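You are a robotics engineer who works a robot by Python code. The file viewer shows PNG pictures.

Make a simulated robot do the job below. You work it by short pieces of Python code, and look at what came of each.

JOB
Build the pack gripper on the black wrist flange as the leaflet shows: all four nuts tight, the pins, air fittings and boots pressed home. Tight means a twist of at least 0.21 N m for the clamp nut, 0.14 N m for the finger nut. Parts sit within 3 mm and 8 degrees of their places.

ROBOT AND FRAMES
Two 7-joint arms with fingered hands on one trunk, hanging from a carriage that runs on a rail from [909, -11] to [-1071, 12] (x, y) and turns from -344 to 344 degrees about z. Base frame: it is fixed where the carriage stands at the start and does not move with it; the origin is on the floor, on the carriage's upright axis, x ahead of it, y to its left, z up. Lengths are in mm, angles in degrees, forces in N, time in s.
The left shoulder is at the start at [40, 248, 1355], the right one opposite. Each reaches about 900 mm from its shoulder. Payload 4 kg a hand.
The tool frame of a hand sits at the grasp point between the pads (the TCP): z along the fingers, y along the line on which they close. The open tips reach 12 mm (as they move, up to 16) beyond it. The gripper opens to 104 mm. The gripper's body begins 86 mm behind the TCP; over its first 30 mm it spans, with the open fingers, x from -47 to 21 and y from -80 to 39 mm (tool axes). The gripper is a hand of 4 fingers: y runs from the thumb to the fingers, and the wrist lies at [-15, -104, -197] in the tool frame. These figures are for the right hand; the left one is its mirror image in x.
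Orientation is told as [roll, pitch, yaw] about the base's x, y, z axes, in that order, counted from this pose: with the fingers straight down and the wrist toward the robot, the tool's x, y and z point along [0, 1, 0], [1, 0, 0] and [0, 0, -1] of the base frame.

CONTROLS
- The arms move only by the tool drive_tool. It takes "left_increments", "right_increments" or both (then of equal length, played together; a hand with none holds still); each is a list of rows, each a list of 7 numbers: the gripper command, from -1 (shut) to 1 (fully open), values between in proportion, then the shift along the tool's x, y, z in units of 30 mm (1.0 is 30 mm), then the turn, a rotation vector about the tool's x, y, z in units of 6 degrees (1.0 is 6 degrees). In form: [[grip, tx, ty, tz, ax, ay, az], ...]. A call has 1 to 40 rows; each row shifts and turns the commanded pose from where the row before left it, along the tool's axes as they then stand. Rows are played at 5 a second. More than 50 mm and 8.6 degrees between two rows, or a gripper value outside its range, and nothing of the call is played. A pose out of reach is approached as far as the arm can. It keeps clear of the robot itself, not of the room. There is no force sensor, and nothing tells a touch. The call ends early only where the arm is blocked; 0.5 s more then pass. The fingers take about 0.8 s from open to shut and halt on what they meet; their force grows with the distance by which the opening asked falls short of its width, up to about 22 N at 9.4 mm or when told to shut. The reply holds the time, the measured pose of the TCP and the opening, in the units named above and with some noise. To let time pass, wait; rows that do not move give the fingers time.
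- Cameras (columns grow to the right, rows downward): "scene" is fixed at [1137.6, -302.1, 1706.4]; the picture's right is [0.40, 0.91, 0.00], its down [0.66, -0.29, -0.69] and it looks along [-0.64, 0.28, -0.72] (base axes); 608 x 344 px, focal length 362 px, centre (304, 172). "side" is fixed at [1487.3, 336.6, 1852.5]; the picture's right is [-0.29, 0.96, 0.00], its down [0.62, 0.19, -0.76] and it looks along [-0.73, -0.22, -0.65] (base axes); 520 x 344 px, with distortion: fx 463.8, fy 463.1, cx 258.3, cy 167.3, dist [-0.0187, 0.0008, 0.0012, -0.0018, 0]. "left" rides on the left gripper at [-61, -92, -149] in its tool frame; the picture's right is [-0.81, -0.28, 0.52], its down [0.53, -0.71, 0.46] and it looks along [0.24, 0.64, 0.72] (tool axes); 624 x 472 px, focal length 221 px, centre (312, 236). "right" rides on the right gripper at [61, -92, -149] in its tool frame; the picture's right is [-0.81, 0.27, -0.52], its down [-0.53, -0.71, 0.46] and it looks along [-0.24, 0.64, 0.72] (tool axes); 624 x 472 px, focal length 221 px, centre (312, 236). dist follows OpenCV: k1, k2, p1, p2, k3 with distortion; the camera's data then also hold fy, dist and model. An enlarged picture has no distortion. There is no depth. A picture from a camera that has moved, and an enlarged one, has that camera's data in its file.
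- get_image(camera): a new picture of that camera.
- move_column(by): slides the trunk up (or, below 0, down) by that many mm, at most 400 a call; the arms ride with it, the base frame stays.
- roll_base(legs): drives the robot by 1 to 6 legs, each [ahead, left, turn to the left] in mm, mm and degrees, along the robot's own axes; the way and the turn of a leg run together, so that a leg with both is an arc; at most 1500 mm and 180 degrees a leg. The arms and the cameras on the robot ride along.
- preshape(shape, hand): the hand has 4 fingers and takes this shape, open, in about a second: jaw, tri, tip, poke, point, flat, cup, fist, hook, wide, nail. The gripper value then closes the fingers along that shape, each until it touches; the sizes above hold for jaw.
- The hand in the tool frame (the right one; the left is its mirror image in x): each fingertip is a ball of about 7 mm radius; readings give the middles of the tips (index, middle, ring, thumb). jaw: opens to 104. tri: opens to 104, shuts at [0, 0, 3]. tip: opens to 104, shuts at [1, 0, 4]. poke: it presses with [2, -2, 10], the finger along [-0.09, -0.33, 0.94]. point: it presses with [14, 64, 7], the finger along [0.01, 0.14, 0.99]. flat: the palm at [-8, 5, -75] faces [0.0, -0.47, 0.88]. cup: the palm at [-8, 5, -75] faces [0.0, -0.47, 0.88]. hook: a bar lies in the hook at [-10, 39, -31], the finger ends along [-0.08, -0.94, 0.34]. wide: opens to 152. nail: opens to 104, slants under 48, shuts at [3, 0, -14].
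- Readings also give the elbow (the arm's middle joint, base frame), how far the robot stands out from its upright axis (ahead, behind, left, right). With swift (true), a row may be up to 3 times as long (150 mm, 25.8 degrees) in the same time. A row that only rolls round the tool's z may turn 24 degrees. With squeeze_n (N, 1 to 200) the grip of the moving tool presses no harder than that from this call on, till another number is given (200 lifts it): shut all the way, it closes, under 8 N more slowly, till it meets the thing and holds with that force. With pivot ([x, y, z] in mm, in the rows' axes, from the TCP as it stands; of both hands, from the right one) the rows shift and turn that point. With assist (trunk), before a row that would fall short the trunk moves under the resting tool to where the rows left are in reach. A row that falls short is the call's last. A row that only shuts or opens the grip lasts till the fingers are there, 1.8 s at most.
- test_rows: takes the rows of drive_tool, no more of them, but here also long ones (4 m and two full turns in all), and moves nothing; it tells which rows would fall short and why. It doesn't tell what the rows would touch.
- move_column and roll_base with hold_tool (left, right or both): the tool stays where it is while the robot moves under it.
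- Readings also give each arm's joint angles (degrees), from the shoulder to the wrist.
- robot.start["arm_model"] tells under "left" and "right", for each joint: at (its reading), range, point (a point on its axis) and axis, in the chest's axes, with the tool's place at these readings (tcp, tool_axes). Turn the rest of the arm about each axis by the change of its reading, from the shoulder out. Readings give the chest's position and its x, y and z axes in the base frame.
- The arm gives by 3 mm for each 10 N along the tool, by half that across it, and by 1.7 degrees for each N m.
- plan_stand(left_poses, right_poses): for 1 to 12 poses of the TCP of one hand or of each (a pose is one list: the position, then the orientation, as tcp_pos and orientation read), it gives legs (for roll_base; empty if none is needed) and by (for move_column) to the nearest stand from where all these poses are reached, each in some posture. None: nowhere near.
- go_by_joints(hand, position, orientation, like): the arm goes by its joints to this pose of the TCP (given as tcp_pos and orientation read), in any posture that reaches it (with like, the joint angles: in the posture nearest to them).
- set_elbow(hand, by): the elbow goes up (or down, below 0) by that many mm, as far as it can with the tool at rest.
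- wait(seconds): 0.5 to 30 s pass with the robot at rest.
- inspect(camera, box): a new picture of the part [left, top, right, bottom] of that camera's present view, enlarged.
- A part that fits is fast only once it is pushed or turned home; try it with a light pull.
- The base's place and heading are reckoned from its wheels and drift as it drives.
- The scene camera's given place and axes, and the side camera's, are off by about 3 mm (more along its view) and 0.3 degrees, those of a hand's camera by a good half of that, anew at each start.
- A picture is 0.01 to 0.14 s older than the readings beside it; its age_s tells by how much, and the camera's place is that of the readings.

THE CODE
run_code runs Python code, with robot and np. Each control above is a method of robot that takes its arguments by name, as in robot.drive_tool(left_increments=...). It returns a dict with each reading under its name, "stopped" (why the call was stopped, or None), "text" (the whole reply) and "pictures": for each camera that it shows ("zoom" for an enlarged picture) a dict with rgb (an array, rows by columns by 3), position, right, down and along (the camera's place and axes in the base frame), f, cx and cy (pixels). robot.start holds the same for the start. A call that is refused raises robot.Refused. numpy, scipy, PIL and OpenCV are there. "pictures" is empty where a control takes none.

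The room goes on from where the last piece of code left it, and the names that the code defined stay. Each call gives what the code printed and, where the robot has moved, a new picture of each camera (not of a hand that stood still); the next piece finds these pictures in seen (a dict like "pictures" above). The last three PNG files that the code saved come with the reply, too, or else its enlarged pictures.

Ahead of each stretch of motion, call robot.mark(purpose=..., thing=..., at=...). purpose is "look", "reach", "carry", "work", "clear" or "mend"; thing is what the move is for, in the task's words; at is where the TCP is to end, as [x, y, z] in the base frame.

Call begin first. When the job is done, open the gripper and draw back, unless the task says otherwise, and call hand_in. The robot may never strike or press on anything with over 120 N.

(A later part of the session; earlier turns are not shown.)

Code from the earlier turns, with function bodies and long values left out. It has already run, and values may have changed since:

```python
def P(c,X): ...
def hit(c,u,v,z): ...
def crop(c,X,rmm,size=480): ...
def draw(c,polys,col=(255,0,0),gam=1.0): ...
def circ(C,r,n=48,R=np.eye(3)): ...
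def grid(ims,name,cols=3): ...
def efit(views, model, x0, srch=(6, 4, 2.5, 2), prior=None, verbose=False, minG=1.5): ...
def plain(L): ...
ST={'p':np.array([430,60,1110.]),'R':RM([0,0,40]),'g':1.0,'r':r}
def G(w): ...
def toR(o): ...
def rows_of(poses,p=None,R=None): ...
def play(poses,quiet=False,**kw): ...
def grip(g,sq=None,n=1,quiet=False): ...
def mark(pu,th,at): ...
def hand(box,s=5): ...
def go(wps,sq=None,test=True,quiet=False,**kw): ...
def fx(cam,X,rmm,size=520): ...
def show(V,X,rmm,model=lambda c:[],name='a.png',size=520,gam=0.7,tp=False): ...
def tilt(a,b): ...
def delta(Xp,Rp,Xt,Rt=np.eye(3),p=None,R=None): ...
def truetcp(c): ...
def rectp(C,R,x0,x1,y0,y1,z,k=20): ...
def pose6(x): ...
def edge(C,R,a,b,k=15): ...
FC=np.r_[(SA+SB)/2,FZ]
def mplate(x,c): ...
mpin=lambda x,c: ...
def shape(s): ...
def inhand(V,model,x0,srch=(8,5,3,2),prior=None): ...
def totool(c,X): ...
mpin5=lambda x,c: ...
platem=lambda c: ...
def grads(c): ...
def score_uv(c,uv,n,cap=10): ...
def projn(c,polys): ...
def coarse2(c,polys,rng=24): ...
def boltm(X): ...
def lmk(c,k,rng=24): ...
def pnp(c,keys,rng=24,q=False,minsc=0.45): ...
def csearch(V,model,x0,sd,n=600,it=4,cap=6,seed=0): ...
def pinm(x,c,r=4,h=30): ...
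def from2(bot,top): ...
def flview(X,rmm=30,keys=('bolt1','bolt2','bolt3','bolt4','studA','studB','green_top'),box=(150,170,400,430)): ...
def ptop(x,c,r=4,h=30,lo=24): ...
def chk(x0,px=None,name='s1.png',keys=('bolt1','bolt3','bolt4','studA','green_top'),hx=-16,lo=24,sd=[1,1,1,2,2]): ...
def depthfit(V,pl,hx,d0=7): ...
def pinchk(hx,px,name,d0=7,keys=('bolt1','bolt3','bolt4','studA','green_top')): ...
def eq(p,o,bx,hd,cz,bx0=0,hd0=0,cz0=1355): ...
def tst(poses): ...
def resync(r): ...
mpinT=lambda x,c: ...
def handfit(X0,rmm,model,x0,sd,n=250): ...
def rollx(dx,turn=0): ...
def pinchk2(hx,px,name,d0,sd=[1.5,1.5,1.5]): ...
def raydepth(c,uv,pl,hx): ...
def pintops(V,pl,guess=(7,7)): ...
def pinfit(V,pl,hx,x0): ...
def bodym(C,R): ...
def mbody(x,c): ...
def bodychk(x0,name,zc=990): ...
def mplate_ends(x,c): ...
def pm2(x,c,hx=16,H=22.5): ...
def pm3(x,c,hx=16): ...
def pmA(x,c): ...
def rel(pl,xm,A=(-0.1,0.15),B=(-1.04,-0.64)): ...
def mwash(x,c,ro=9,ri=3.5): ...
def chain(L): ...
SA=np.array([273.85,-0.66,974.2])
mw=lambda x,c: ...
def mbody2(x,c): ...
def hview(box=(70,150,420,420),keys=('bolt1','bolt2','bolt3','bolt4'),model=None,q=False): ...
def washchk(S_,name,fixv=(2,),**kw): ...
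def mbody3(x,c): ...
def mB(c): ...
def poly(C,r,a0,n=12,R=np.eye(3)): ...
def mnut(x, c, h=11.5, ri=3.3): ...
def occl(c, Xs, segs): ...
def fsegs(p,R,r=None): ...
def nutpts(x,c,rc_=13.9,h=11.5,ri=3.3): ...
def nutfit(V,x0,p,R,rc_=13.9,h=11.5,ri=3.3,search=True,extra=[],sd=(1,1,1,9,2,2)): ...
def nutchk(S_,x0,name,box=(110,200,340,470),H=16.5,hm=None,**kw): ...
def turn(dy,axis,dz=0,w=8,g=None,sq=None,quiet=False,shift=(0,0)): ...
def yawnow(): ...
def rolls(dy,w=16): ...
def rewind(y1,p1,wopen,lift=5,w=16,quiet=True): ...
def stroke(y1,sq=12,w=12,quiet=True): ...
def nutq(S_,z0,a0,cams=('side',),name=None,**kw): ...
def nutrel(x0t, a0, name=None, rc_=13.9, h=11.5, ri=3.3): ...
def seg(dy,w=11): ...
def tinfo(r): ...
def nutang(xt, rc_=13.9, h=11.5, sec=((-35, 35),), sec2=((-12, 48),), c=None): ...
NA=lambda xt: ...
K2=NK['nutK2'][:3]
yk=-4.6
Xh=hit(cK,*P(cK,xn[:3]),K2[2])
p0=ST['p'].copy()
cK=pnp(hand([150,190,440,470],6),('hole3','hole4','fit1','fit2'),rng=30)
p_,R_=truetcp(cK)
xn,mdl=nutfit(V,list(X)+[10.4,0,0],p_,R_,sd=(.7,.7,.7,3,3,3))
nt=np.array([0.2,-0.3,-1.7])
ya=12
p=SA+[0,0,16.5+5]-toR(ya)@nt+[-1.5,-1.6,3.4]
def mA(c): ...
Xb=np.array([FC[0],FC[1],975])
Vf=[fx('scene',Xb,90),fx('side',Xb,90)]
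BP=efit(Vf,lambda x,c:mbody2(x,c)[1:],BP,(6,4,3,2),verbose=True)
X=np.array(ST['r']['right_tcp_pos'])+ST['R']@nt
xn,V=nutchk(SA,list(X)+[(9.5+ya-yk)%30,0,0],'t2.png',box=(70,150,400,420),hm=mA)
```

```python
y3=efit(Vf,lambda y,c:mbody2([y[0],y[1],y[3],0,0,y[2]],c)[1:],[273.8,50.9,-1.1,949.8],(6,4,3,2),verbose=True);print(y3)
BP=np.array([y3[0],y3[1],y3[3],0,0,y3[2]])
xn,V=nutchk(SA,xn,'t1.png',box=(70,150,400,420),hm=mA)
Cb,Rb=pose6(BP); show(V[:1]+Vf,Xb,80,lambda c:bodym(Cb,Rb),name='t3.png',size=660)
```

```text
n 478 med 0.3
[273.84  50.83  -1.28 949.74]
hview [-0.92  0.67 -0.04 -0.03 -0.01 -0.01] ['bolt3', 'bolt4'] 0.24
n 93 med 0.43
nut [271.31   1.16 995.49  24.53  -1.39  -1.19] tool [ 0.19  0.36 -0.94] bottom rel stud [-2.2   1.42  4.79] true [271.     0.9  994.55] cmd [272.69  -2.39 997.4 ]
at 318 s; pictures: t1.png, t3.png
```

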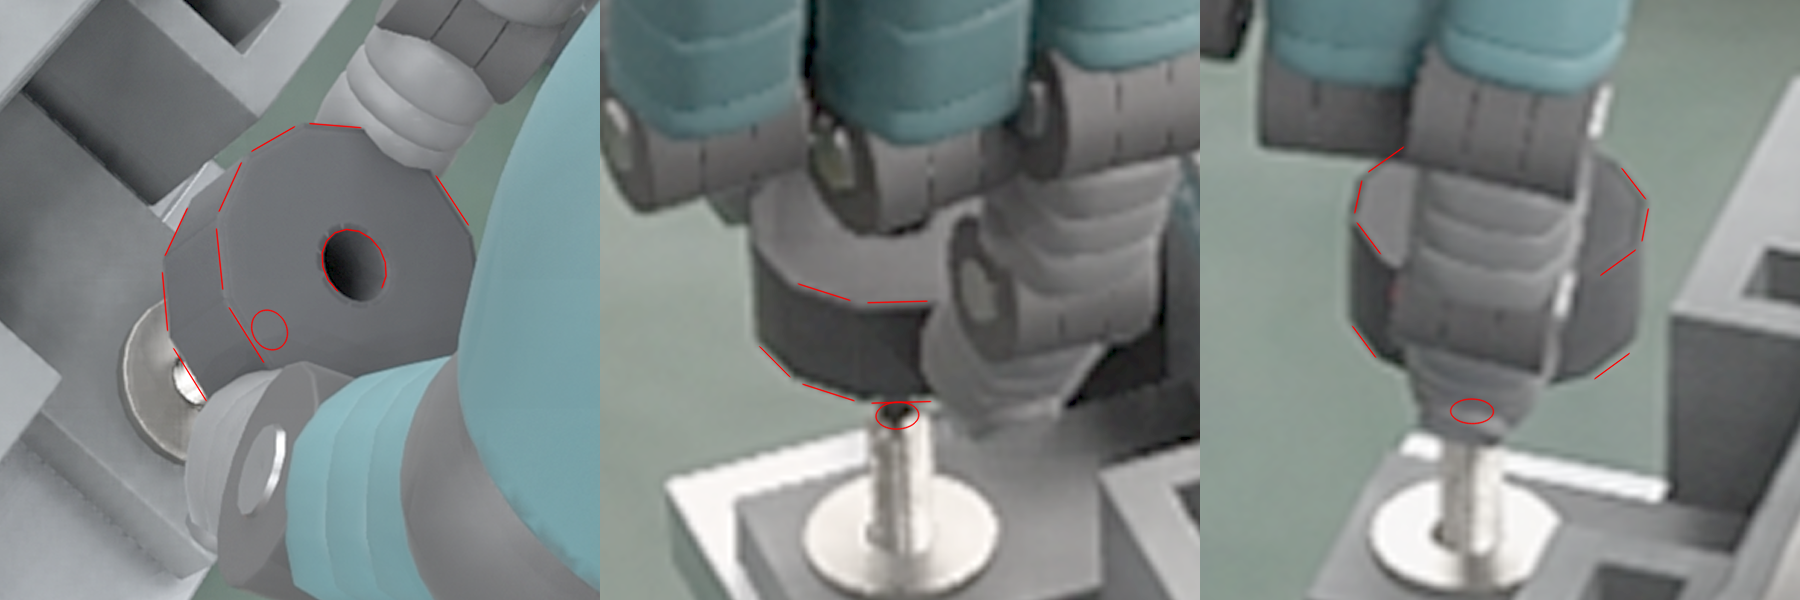

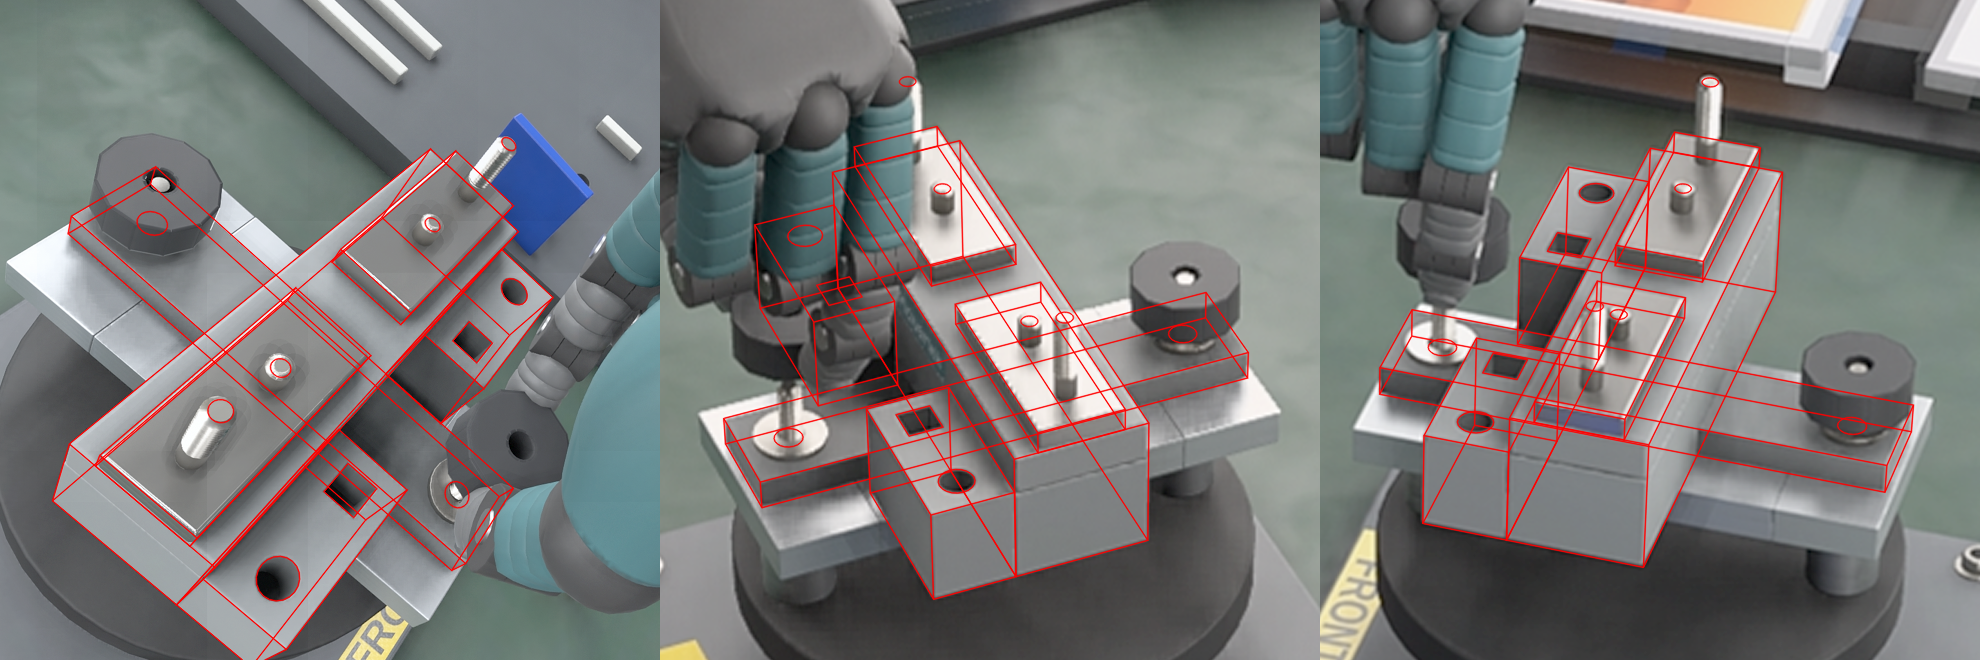

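```python
p,Rr=delta(xn[:3],tilt(-0.5,-0.5),SA+[0,0,16.5+1.6])
go([(p,Rr)],v=2.5,w=1)
xn,V=nutchk(SA,list(SA+[0,0,18.1])+[xn[3],0,0],'t2.png',box=(70,150,400,420),hm=mA)
```

```text
t 319.4 tcp [274.1, -3.5, 991.4] [0.7, 0.3, 12.0] err [-1.1  0.7 -2.8] w 21.8 | q [-13.7, 32.4, -76.1, 136.6, -42.0, -92.8, 74.6] elbow [186.6, -388.7, 1144.8]
   tips [[-0.2, 17.3, 4.0], [-8.6, -4.2, -58.0], [-25.2, -4.7, -65.1], [-0.2, -18.1, 2.8]] chest [110.2, -1.0, 1428.3] stopped: None
hview [-1.14  0.19 -0.44  0.03  0.   -0.04] ['bolt3', 'bolt4'] 0.23
n 92 med 0.46
nut [274.15  -2.68 992.24  24.92  -0.78  -0.22] tool [ 0.16  0.4  -0.8 ] bottom rel stud [ 0.36 -2.25  1.54] true [273.78  -2.91 991.44] cmd [275.25  -4.23 994.17]
at 319 s; pictures: scene, right, side, t2.png
```

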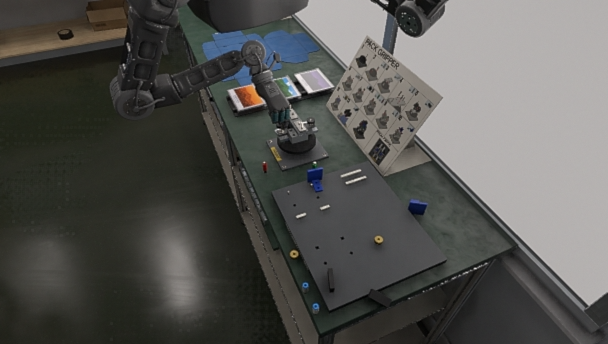

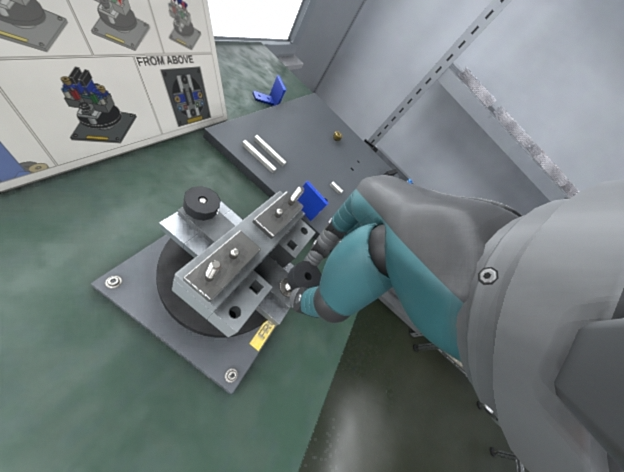

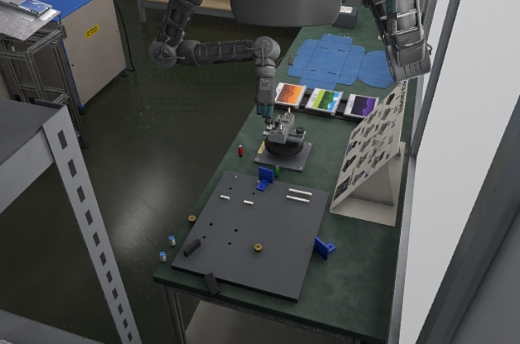

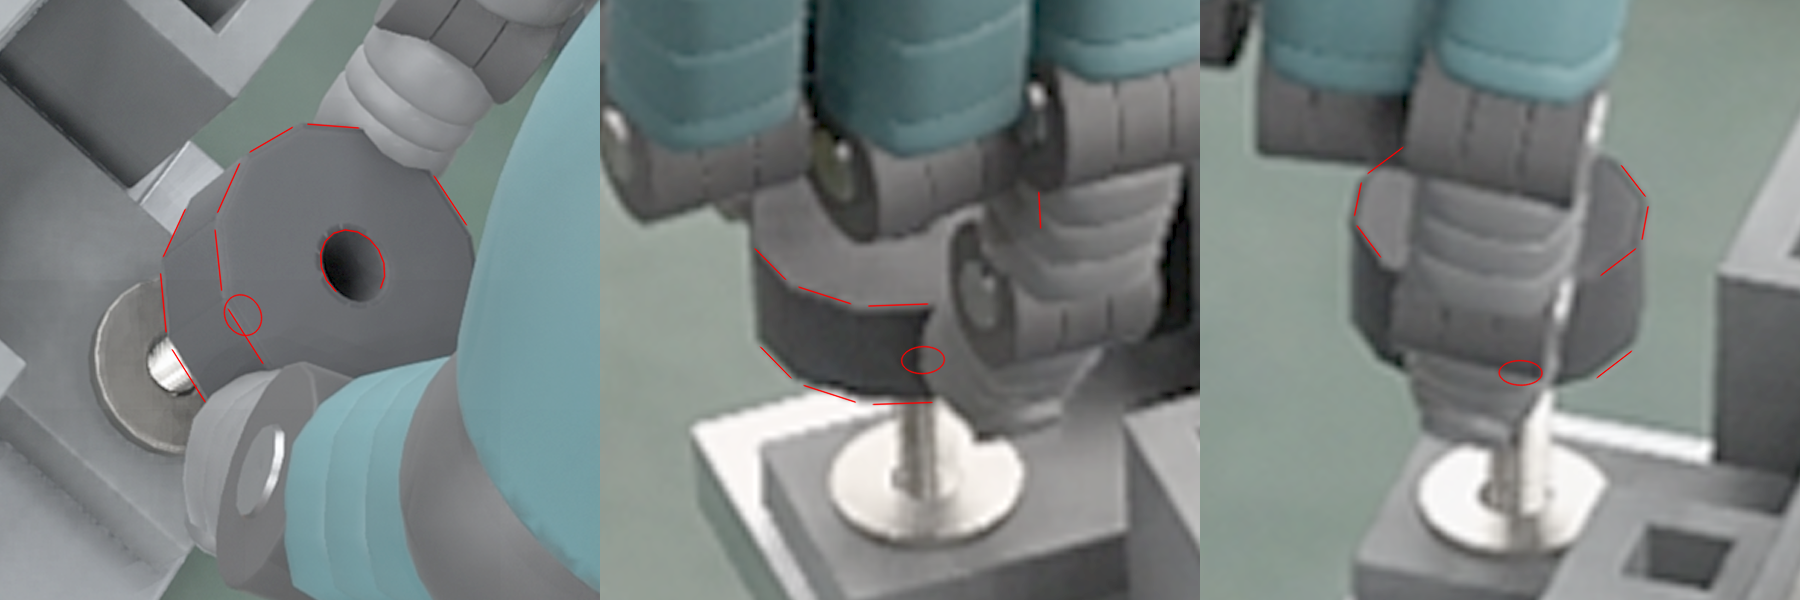

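```python
go([(ST['p']+[-0.2,1.3,-0.5],None)],v=2.5,w=1)
xn,V=nutchk(SA,list(SA+[0,0,17.6])+[xn[3],0,0],'t1.png',box=(70,150,400,420),hm=mA)
```

```text
t 319.9 tcp [275.0, -1.0, 989.8] [0.7, 0.3, 12.0] err [-0.   1.9 -3.9] w 21.8 | q [-13.7, 32.1, -76.0, 136.3, -41.9, -92.8, 74.6] elbow [186.4, -392.6, 1145.8]
   tips [[-0.2, 17.3, 4.0], [-8.6, -4.2, -58.0], [-25.2, -4.7, -65.1], [-0.2, -18.1, 2.8]] chest [110.1, -0.9, 1428.3] stopped: None
hview [-0.85 -1.2  -0.09  0.01  0.02 -0.05] ['bolt3', 'bolt4'] 0.28
n 70 med 0.38
nut [274.21  -1.26 991.55  24.8   -0.81  -0.5 ] tool [ 0.21  0.27 -1.08] bottom rel stud [ 0.51 -0.83  0.85] true [273.98  -1.51 990.47] cmd [275.05  -2.93 993.67]
at 320 s; pictures: scene, side, t1.png
```

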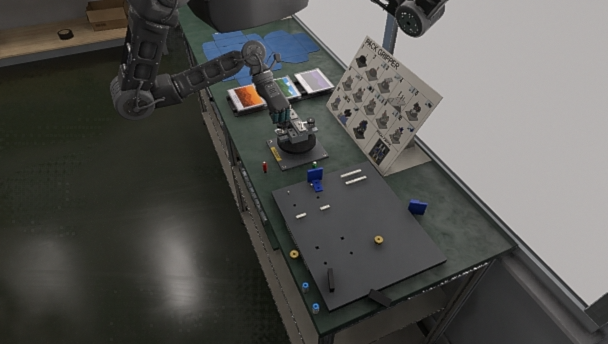

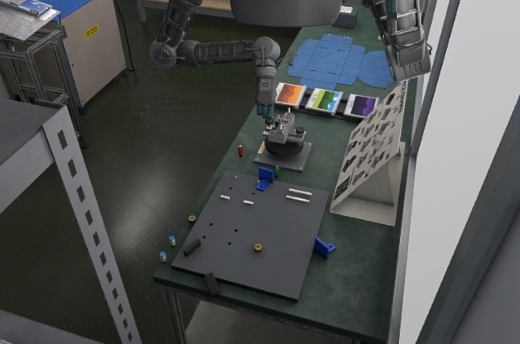

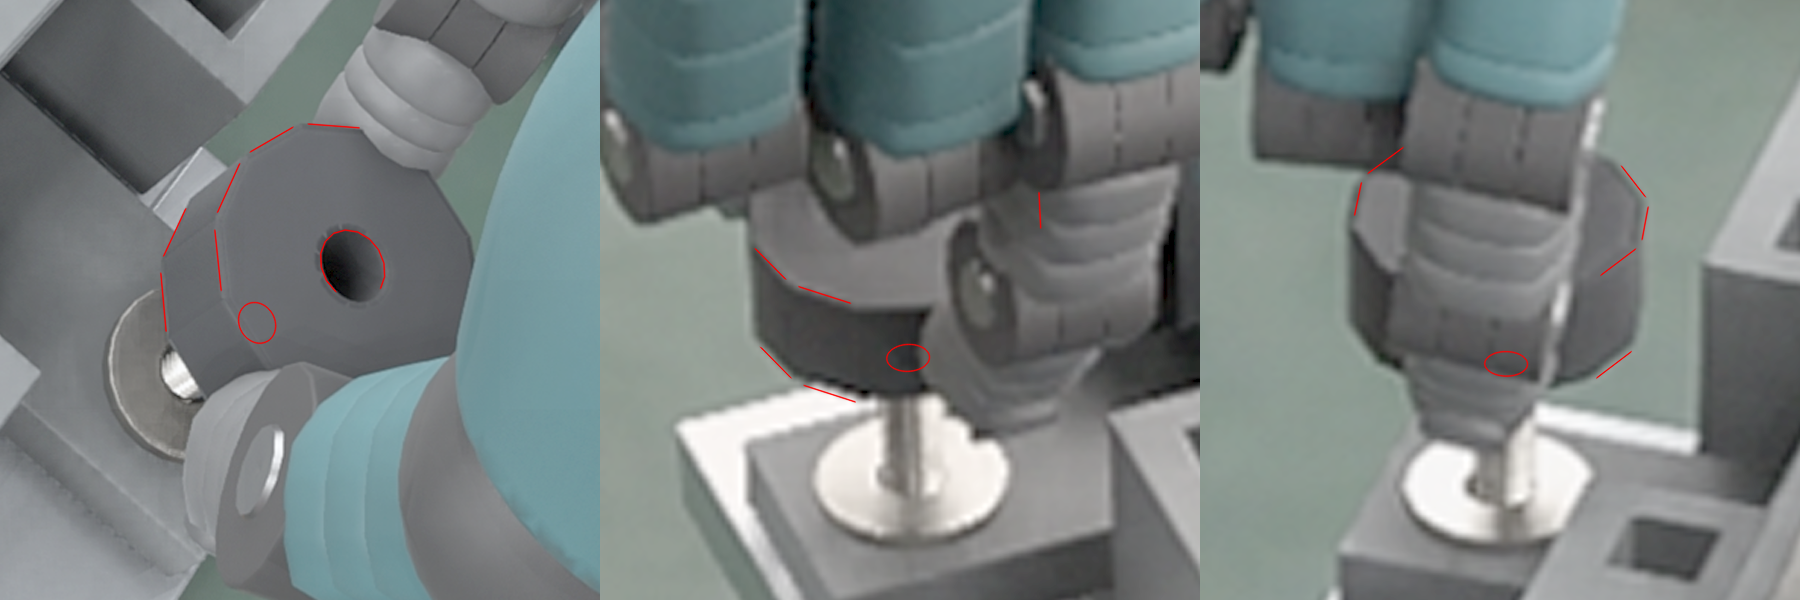

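```python
p=ST['p']+[-0.5,0.6,-0.4]
mark('work','clamp nut',p-[0,0,12])
go([(p,None),(p-[0,0,6],None)],v=2,w=1,blend=0)
xn,V=nutchk(SA,list(SA+[0,0,11])+[xn[3],0,0],'t2.png',box=(70,150,400,420),hm=mA,sd=(.7,.7,2.5,3,2,2))
```

```text
t 321.3 tcp [274.7, -1.0, 983.5] [0.7, 0.3, 11.9] err [ 0.2  1.3 -3.8] w 21.8 | q [-13.7, 31.9, -75.9, 135.2, -41.9, -92.0, 75.1] elbow [186.5, -389.7, 1145.1]
   tips [[-0.2, 17.3, 4.0], [-8.6, -4.2, -58.0], [-25.2, -4.7, -65.1], [-0.2, -18.1, 2.8]] chest [110.1, -1.0, 1428.3] stopped: None
hview [-1.06  0.32  0.12  0.04  0.02 -0.05] ['bolt3', 'bolt4'] 0.29
n 91 med 0.49
nut [273.69   0.23 985.14  24.93  -1.16  -0.54] tool [ 0.17  0.32 -0.94] bottom rel stud [-0.01  0.55 -5.56] true [273.41  -0.   984.2 ] cmd [274.55  -2.33 987.27]
at 321 s; pictures: scene, right, side, t2.png
```

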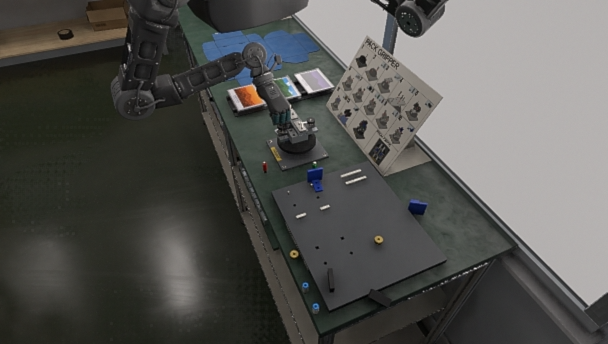

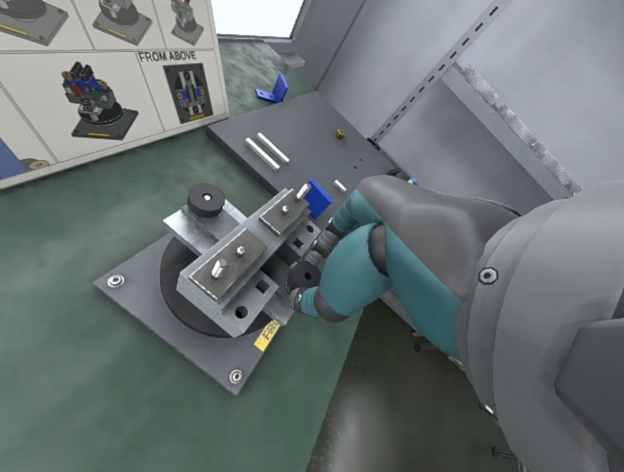

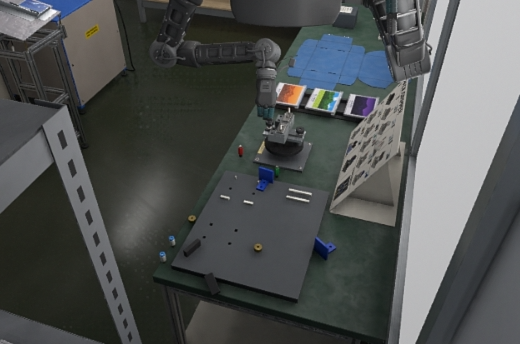

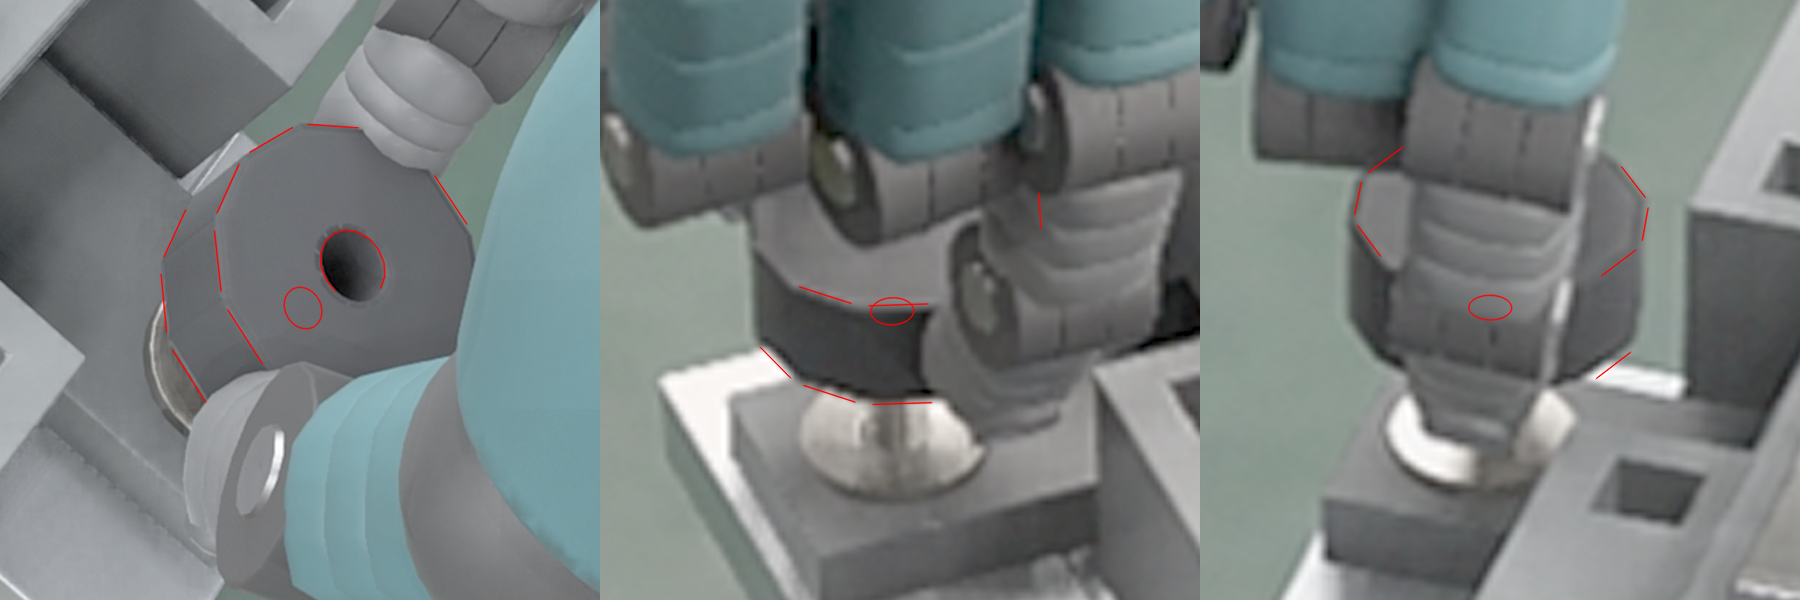

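```python
go([(ST['p']+[0,-0.6,-6.2],None)],v=2.5)
axA=ST['p']+ST['R']@np.array([0.2,0.3,0])
turn(-31,axA,dz=0,w=7)
xn,V=nutchk(SA,list(SA+[0,0,6.2])+[(xn[3]-31)%30,0,0],'t1.png',box=(70,150,400,440),hm=mA,sd=(.7,.7,1,5,2,2))
```

```text
t 322.3 tcp [273.7, -0.5, 978.2] [0.8, 0.3, 11.9] err [-0.8  2.4 -2.9] w 21.8 | q [-13.8, 32.3, -75.8, 134.5, -41.9, -91.1, 75.8] elbow [187.1, -391.1, 1147.2]
   tips [[-0.2, 17.3, 4.0], [-8.6, -4.2, -58.0], [-25.2, -4.7, -65.1], [-0.2, -18.1, 2.8]] chest [110.1, -0.9, 1428.3] stopped: None
t 324.0 tcp [275.2, -2.1, 976.3] [0.8, 0.4, -19.1] err [ 0.8  0.7 -4.8] w 21.1 | q [-26.8, 16.5, -65.9, 127.3, -55.6, -101.2, 88.2] elbow [97.5, -326.8, 1136.1]
   tips [[1.2, 14.8, 3.3], [-9.1, -2.1, -59.3], [-24.8, -4.2, -65.6], [0.9, -17.4, 2.7]] chest [109.9, -0.9, 1427.9] stopped: None
hview [-1.02  0.18  0.51  0.03 -0.04 -0.01] ['bolt3', 'bolt4'] 0.23
n 84 med 0.27
nut [273.36  -0.37 980.    23.12  -0.69   0.22] tool [ 0.82 -0.73 -2.42] bottom rel stud [ -0.55   0.1  -10.7 ] true [273.78  -1.34 977.56] cmd [274.45  -2.76 981.07]
at 324 s; pictures: scene, right, side, t1.png
```

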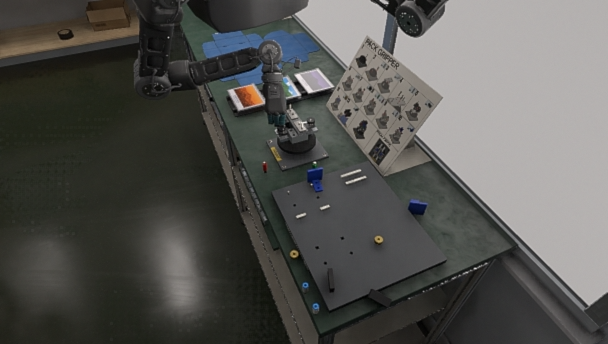

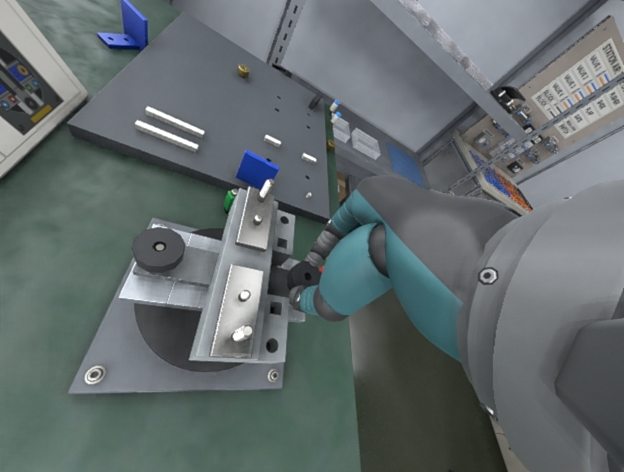

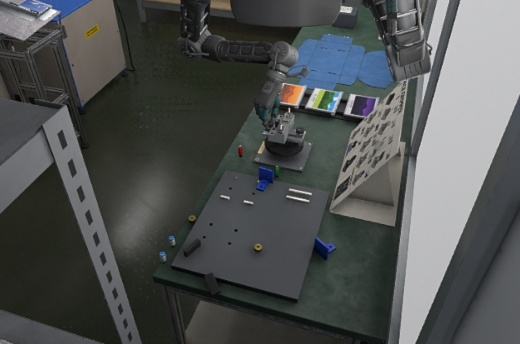

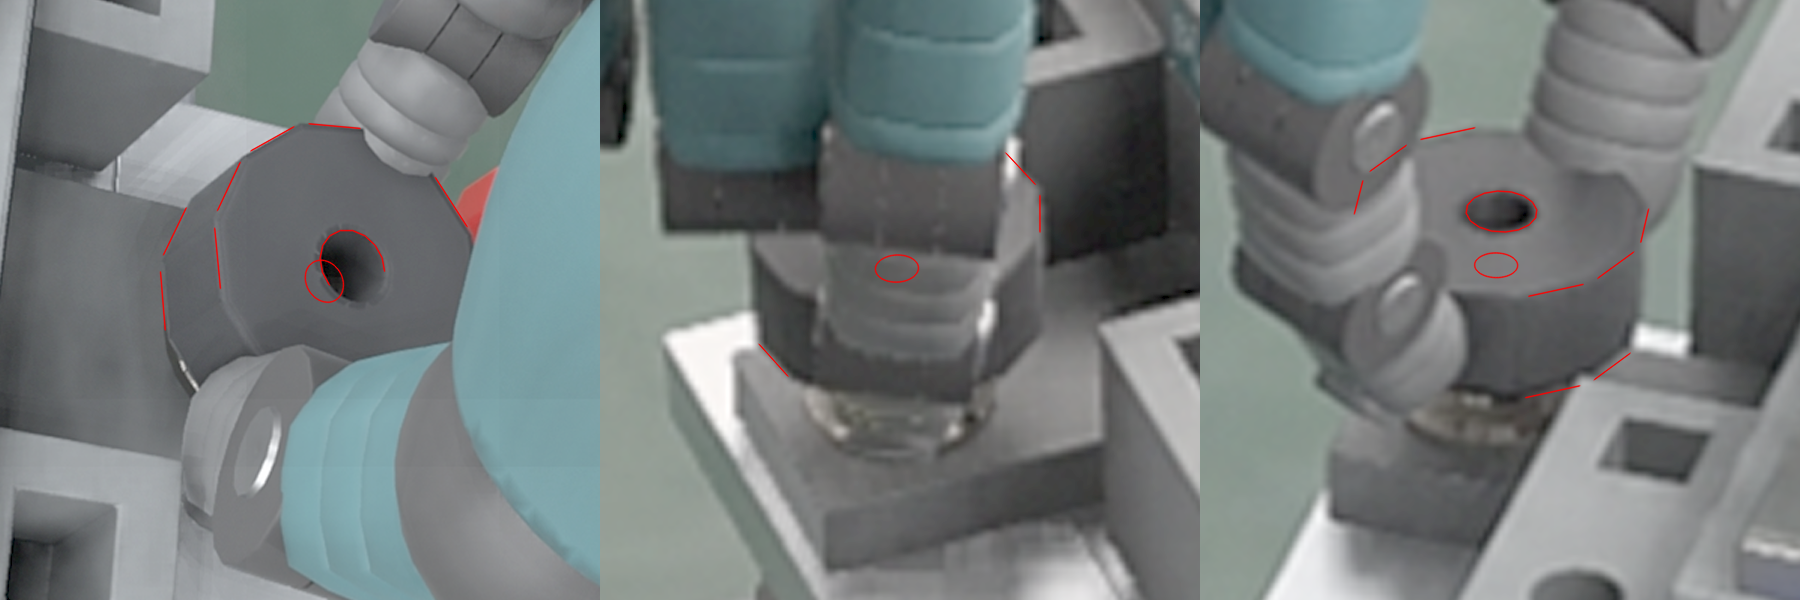

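```python
NA_=np.array([273.7,-0.55]); offA=np.array([0.8,-1.8,3.2]); gO=G(35)
play([(ST['p'],ST['R'],G(29))],quiet=True,squeeze_n=200)
zt=980.0
go([(np.r_[NA_+[0,-1],zt-2.2]+offA,0,gO)],w=8)
T_=np.array(ST['r']['right_fingertips']); print(T_)
def loop(N,zt,off,Ti,Tt,ri=16.9,rt=17.6,dz=0.75,yaw=0,thi=(0,-95),tht=(-80,-178),clear=25,R_=13.4):
    Rm=toR(yaw); oi=(Rm@np.r_[Ti[:2],0])[:2]; ot=(Rm@np.r_[Tt[:2],0])[:2]; L=[]
    u=lambda th:np.array([np.cos(np.radians(th+yaw)),np.sin(np.radians(th+yaw))])
    L.append(N+u(thi[0])*(ri+3)-oi); L.append(N+u(thi[0]-3)*ri-oi)
    for th in np.linspace(thi[0]-3,thi[1],6)[1:]: L.append(N+u(th)*(ri+0.4*abs(np.sin(np.radians(th))))-oi)
    L.append(N+u(thi[1]-6)*(clear-1.5)-oi)
    A=N+u(thi[1]-2)*(clear+1)-oi; B=N+u(tht[0]+4)*(clear+1.5)-ot
    for f in(0.08,0.36,0.68,0.95): L.append(A+(B-A)*f)
    L.append(N+u(tht[0]+5)*(clear-2.5)-ot); L.append(N+u(tht[0])*(rt+0.4)-ot)
    for th in np.linspace(tht[0],tht[1],6)[1:]: L.append(N+u(th)*(rt+0.4*abs(np.sin(np.radians(th))))-ot)
    L.append(N+u(tht[1]-1)*(rt+4.5)-ot)
    return [(np.r_[q,zt-2.2-dz*(i+1)/len(L)]+off,Rm,gO) for i,q in enumerate(L)]
Lp=loop(NA_,zt,offA,T_[0],T_[3]); print(np.round([l[0][:2]-offA[:2]-NA_ for l in Lp],1).tolist())
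t=robot.test_rows(right_increments=rows_of(Lp)); print(t['text'].splitlines()[0])
y=nutq(SA,980,23)
xn,V=nutchk(SA,list(SA[:2])+[y[0],y[1],0,0],'t2.png',box=(70,150,400,440),hm=mA,sd=(.3,.3,.4,5,.5,.5))
```

```text
t 326.6 tcp [275.2, -1.9, 976.1] [0.2, -0.1, -0.1] err [ 0.7  1.5 -4.9] w 36.1 | q [-23.9, 24.5, -68.7, 131.3, -50.9, -92.9, 77.6] elbow [124.9, -364.1, 1144.5]
   tips [[0.5, 25.1, 4.0], [-9.4, -2.2, -46.9], [-24.9, -7.0, -55.4], [-0.6, -24.9, 3.1]] chest [110.1, -0.9, 1427.9] stopped: None
[[  0.5  25.1   4. ]
 [ -9.4  -2.2 -46.9]
 [-24.9  -7.  -55.4]
 [ -0.6 -24.9   3.1]]
[[-5.2, -0.5], [-8.2, -1.4], [-9.2, -6.7], [-11.9, -11.5], [-16.0, -15.2], [-21.1, -17.3], [-26.6, -17.7], [-29.6, -23.6], [-23.5, -26.2], [-6.8, -25.9], [12.2, -25.5], [28.3, -25.2], [30.7, -21.1], [28.0, -17.1], [21.9, -17.1], [16.1, -15.1], [11.5, -11.2], [8.4, -5.9], [7.3, -0.0], [2.8, 0.2]]
every row is in reach
nut z,ang [980.44  13.77]
hview [-0.74  0.43  0.22 -0.03 -0.3  -0.01] ['bolt3', 'bolt4'] 0.28
n 112 med 0.46
nut [273.19  -0.35 979.99  14.15  -1.24  -0.49] tool [ 0.67 -0.45 -2.71] bottom rel stud [ -0.52  -0.05 -10.71] true [273.65  -1.01 977.27] cmd [274.5   -3.35 981.  ]
at 327 s; pictures: scene, right, side, t2.png
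```

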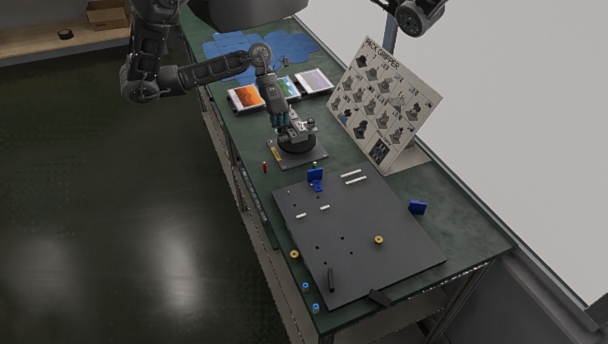

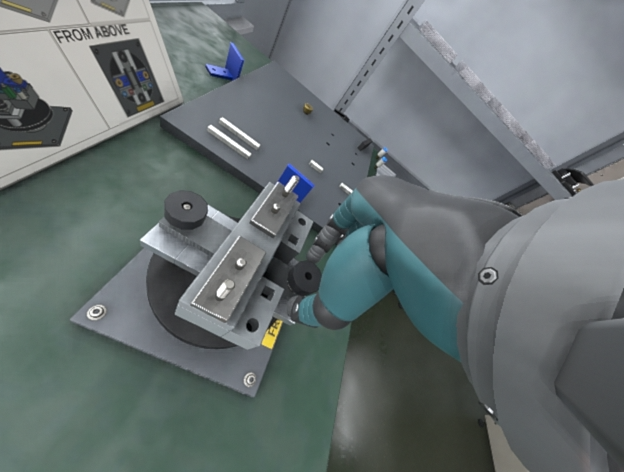

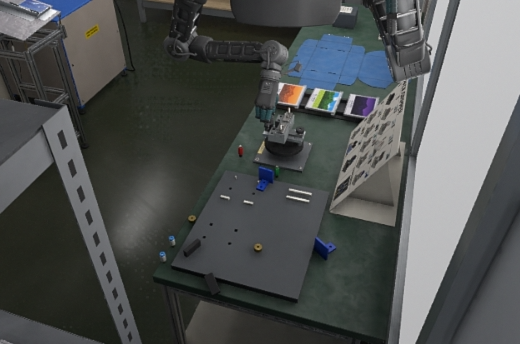

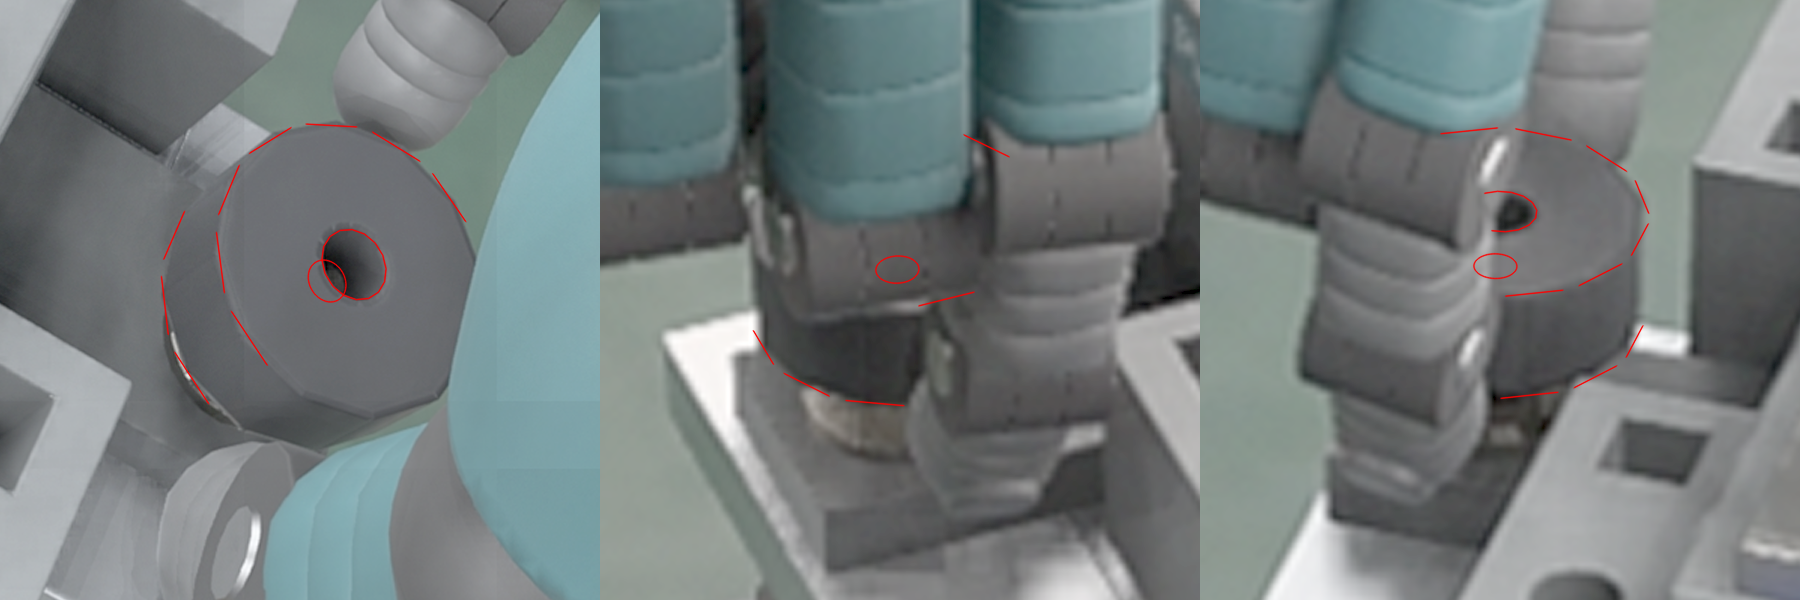

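```python
NA_=np.array([273.5,-0.5]); offA=np.array([0.8,-2.2,3.6])
mark('work','clamp nut',np.r_[NA_,977])
def home(zt): return [(np.r_[NA_+[0,-0.8],zt-2.2]+offA,toR(0),gO)]
play(loop(NA_,zt,offA,T_[0],T_[3])+home(zt-0.75))
y=nutq(SA,979.6,14)
xn,V=nutchk(SA,[273.3,-0.4,979.3,y[1],0,0],'t1.png',box=(70,150,400,440),hm=mA,sd=(.3,.3,.5,9,.5,.5))
```

```text
t 331.3 tcp [274.7, -2.5, 978.5] [0.2, -0.1, -0.2] err [ 0.4  1.  -2.1] w 36.1 | q [-23.5, 24.9, -69.0, 131.5, -50.6, -93.3, 78.0] elbow [126.2, -366.7, 1146.8]
   tips [[0.2, 23.7, 4.1], [-9.4, -2.2, -46.9], [-24.9, -7.0, -55.4], [0.6, -25.7, 3.8]] chest [110.1, -0.9, 1428.2] stopped: None
nut z,ang [980.31   2.15]
hview [-0.65  0.18 -0.41 -0.03 -0.07 -0.03] ['bolt3', 'bolt4'] 0.31
n 116 med 0.35
nut [273.29  -0.4  979.88  -2.62  -0.55  -0.89] tool [ 1.9  -0.13 -1.39] bottom rel stud [ -0.3    0.1  -10.82] true [273.42  -2.3  978.48] cmd [274.3   -3.5  980.65]
at 331 s; pictures: scene, side, t1.png
```

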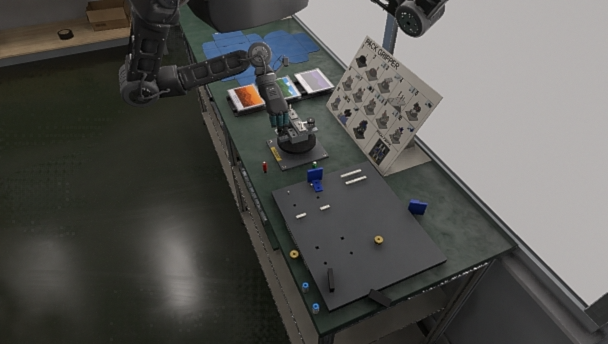

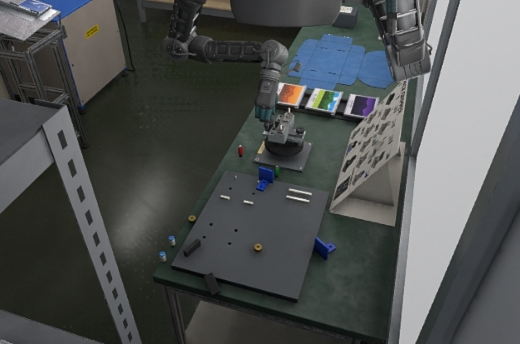

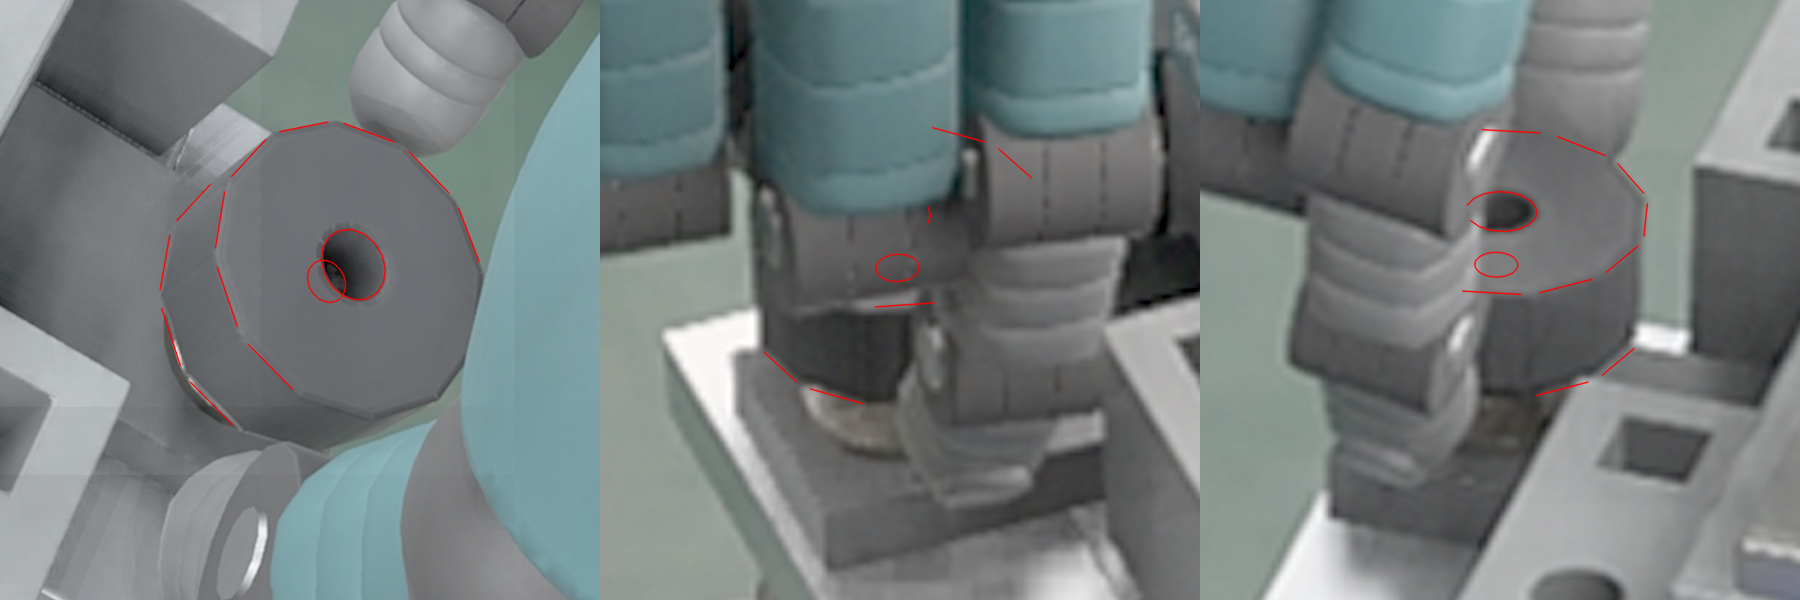

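```python
Lp=loop(NA_,980,offA,T_[0],T_[3],dz=0,ri=16.4)
ims=[]
def look():
    c=hview(box=(70,150,400,440),model=mA,q=True); p_,R_=truetcp(c); tp=p_+np.array(ST['r']['right_fingertips'])@R_.T
    d=tp[[0,3],:2]-NA_; print('r,th idx/thumb',np.round(np.hypot(*d.T),1),np.round(np.degrees(np.arctan2(d[:,1],d[:,0]))),'z',tp[[0,3],2].round(1),'true-cmd',p_-ST['p'],ST['r']['right_fingertips'][0],ST['r']['right_fingertips'][3])
    x,mdl=nutfit([c],[273.3,-0.4,979.9,12,0,0],p_,R_,sd=(.2,.2,.2,9,.1,.1)); print(x)
    ims.append(draw(crop(c,[273.3,-0.4,976],26,500),plain(mdl(x,c)),gam=0.5))
play(Lp[:2],quiet=True); look()
play([((Lp[1][0]+Lp[2][0])/2,)+Lp[2][1:]],quiet=True); look()
play([Lp[2],((Lp[2][0]+Lp[3][0])/2,)+Lp[2][1:]][:1],quiet=True); look()
grid(ims,'t2.png',3)
```

```text
r,th idx/thumb [18.4 34.1] [  -9. -177.] z [973.2 975.2] true-cmd [-0.11  0.7  -2.67] [0.0, 26.2, 5.6] [0.8, -26.0, 3.4]
n 63 med 0.22
[272.88  -0.2  980.36  -3.33  -0.38  -0.77]
r,th idx/thumb [18.9 34.1] [ -15. -174.] z [975.  975.3] true-cmd [ 0.47  1.57 -2.58] [-0.4, 26.1, 3.9] [0.8, -26.0, 3.4]
n 66 med 0.3
[272.85  -0.22 980.46  -3.05  -0.44  -0.7 ]
r,th idx/thumb [18.7 35.4] [ -23. -170.] z [975.3 975.6] true-cmd [ 0.02  1.92 -2.28] [-0.4, 26.1, 3.9] [0.8, -26.0, 3.4]
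n 66 med 0.36
[273.4   -0.51 979.71  23.01  -1.25  -1.16]
at 334 s; pictures: scene, right, side, t2.png
```

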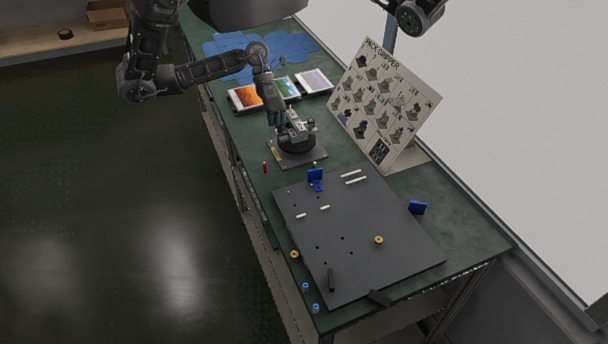

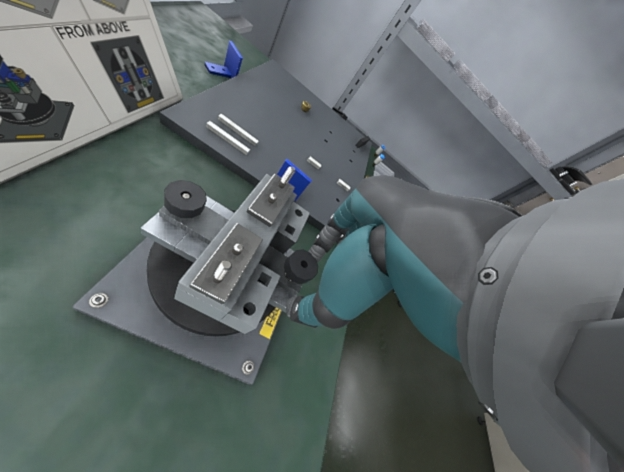

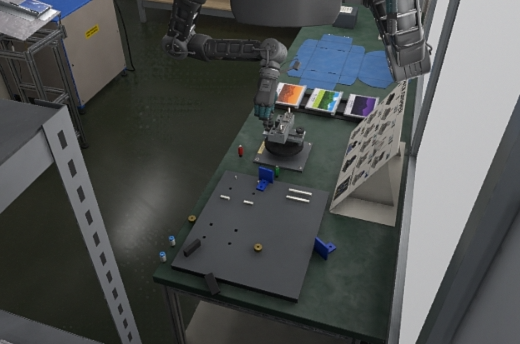

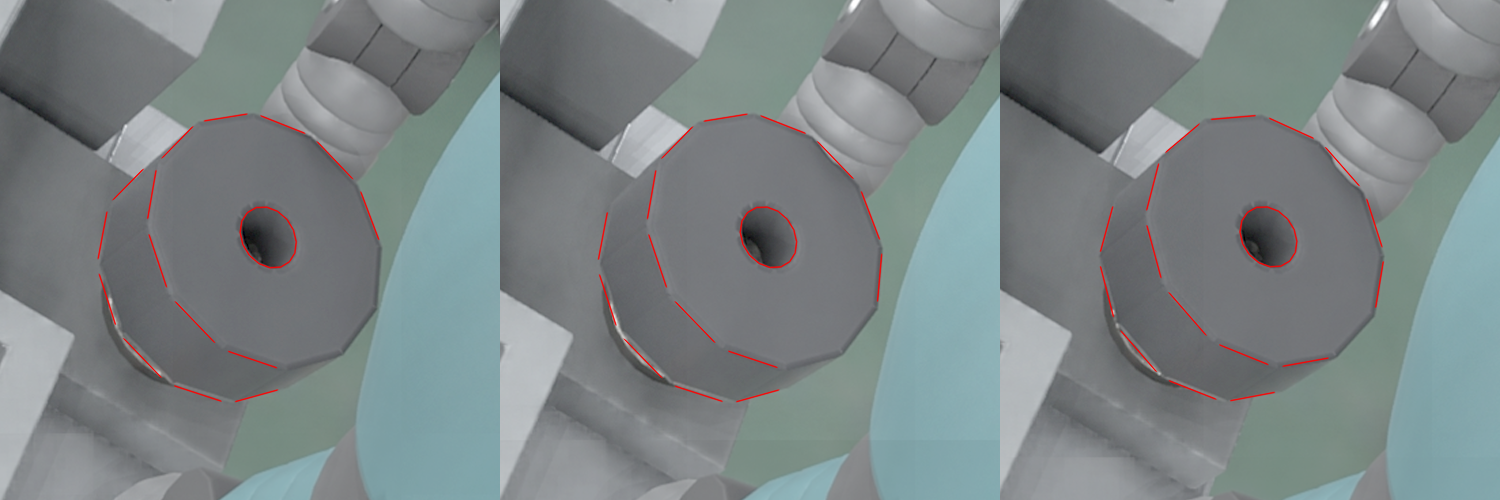

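```python
u_=lambda th:np.array([np.cos(np.radians(th)),np.sin(np.radians(th))])
oi=np.array([25.1,0.5]); ot=np.array([-24.9,-0.6])
def at(o,th,r,zt=980): return (np.r_[NA_+u_(th)*r-o,zt-2.2]+offA,toR(0),gO)
ims=[]
play([at(oi,-22,13.4)],quiet=True); look()
play([at(oi,-35,13.4)],quiet=True); look()
play([at(oi,-48,13.4)],quiet=True); look()
grid(ims,'t1.png',3)
```

```text
r,th idx/thumb [17.3 36.4] [ -22. -172.] z [975.5 975.7] true-cmd [ 1.8   1.66 -2.16] [-0.4, 26.1, 3.9] [0.8, -26.0, 3.4]
n 62 med 0.3
[273.46  -0.54 979.64  22.77  -1.42  -1.41]
r,th idx/thumb [17.7 38.1] [ -30. -168.] z [974.2 975.9] true-cmd [ 1.98  1.59 -1.9 ] [0.2, 26.7, 5.5] [0.8, -26.0, 3.4]
n 70 med 0.25
[272.62  -0.16 980.67  12.07  -0.7   -0.56]
r,th idx/thumb [17.1 41.7] [ -51. -163.] z [975.4 975.6] true-cmd [ 1.39 -0.39 -2.25] [-0.1, 24.6, 3.9] [0.8, -26.0, 3.4]
n 63 med 0.32
[272.53  -0.15 980.74  18.08  -0.86  -0.49]
at 336 s; pictures: scene, right, side, t1.png
```

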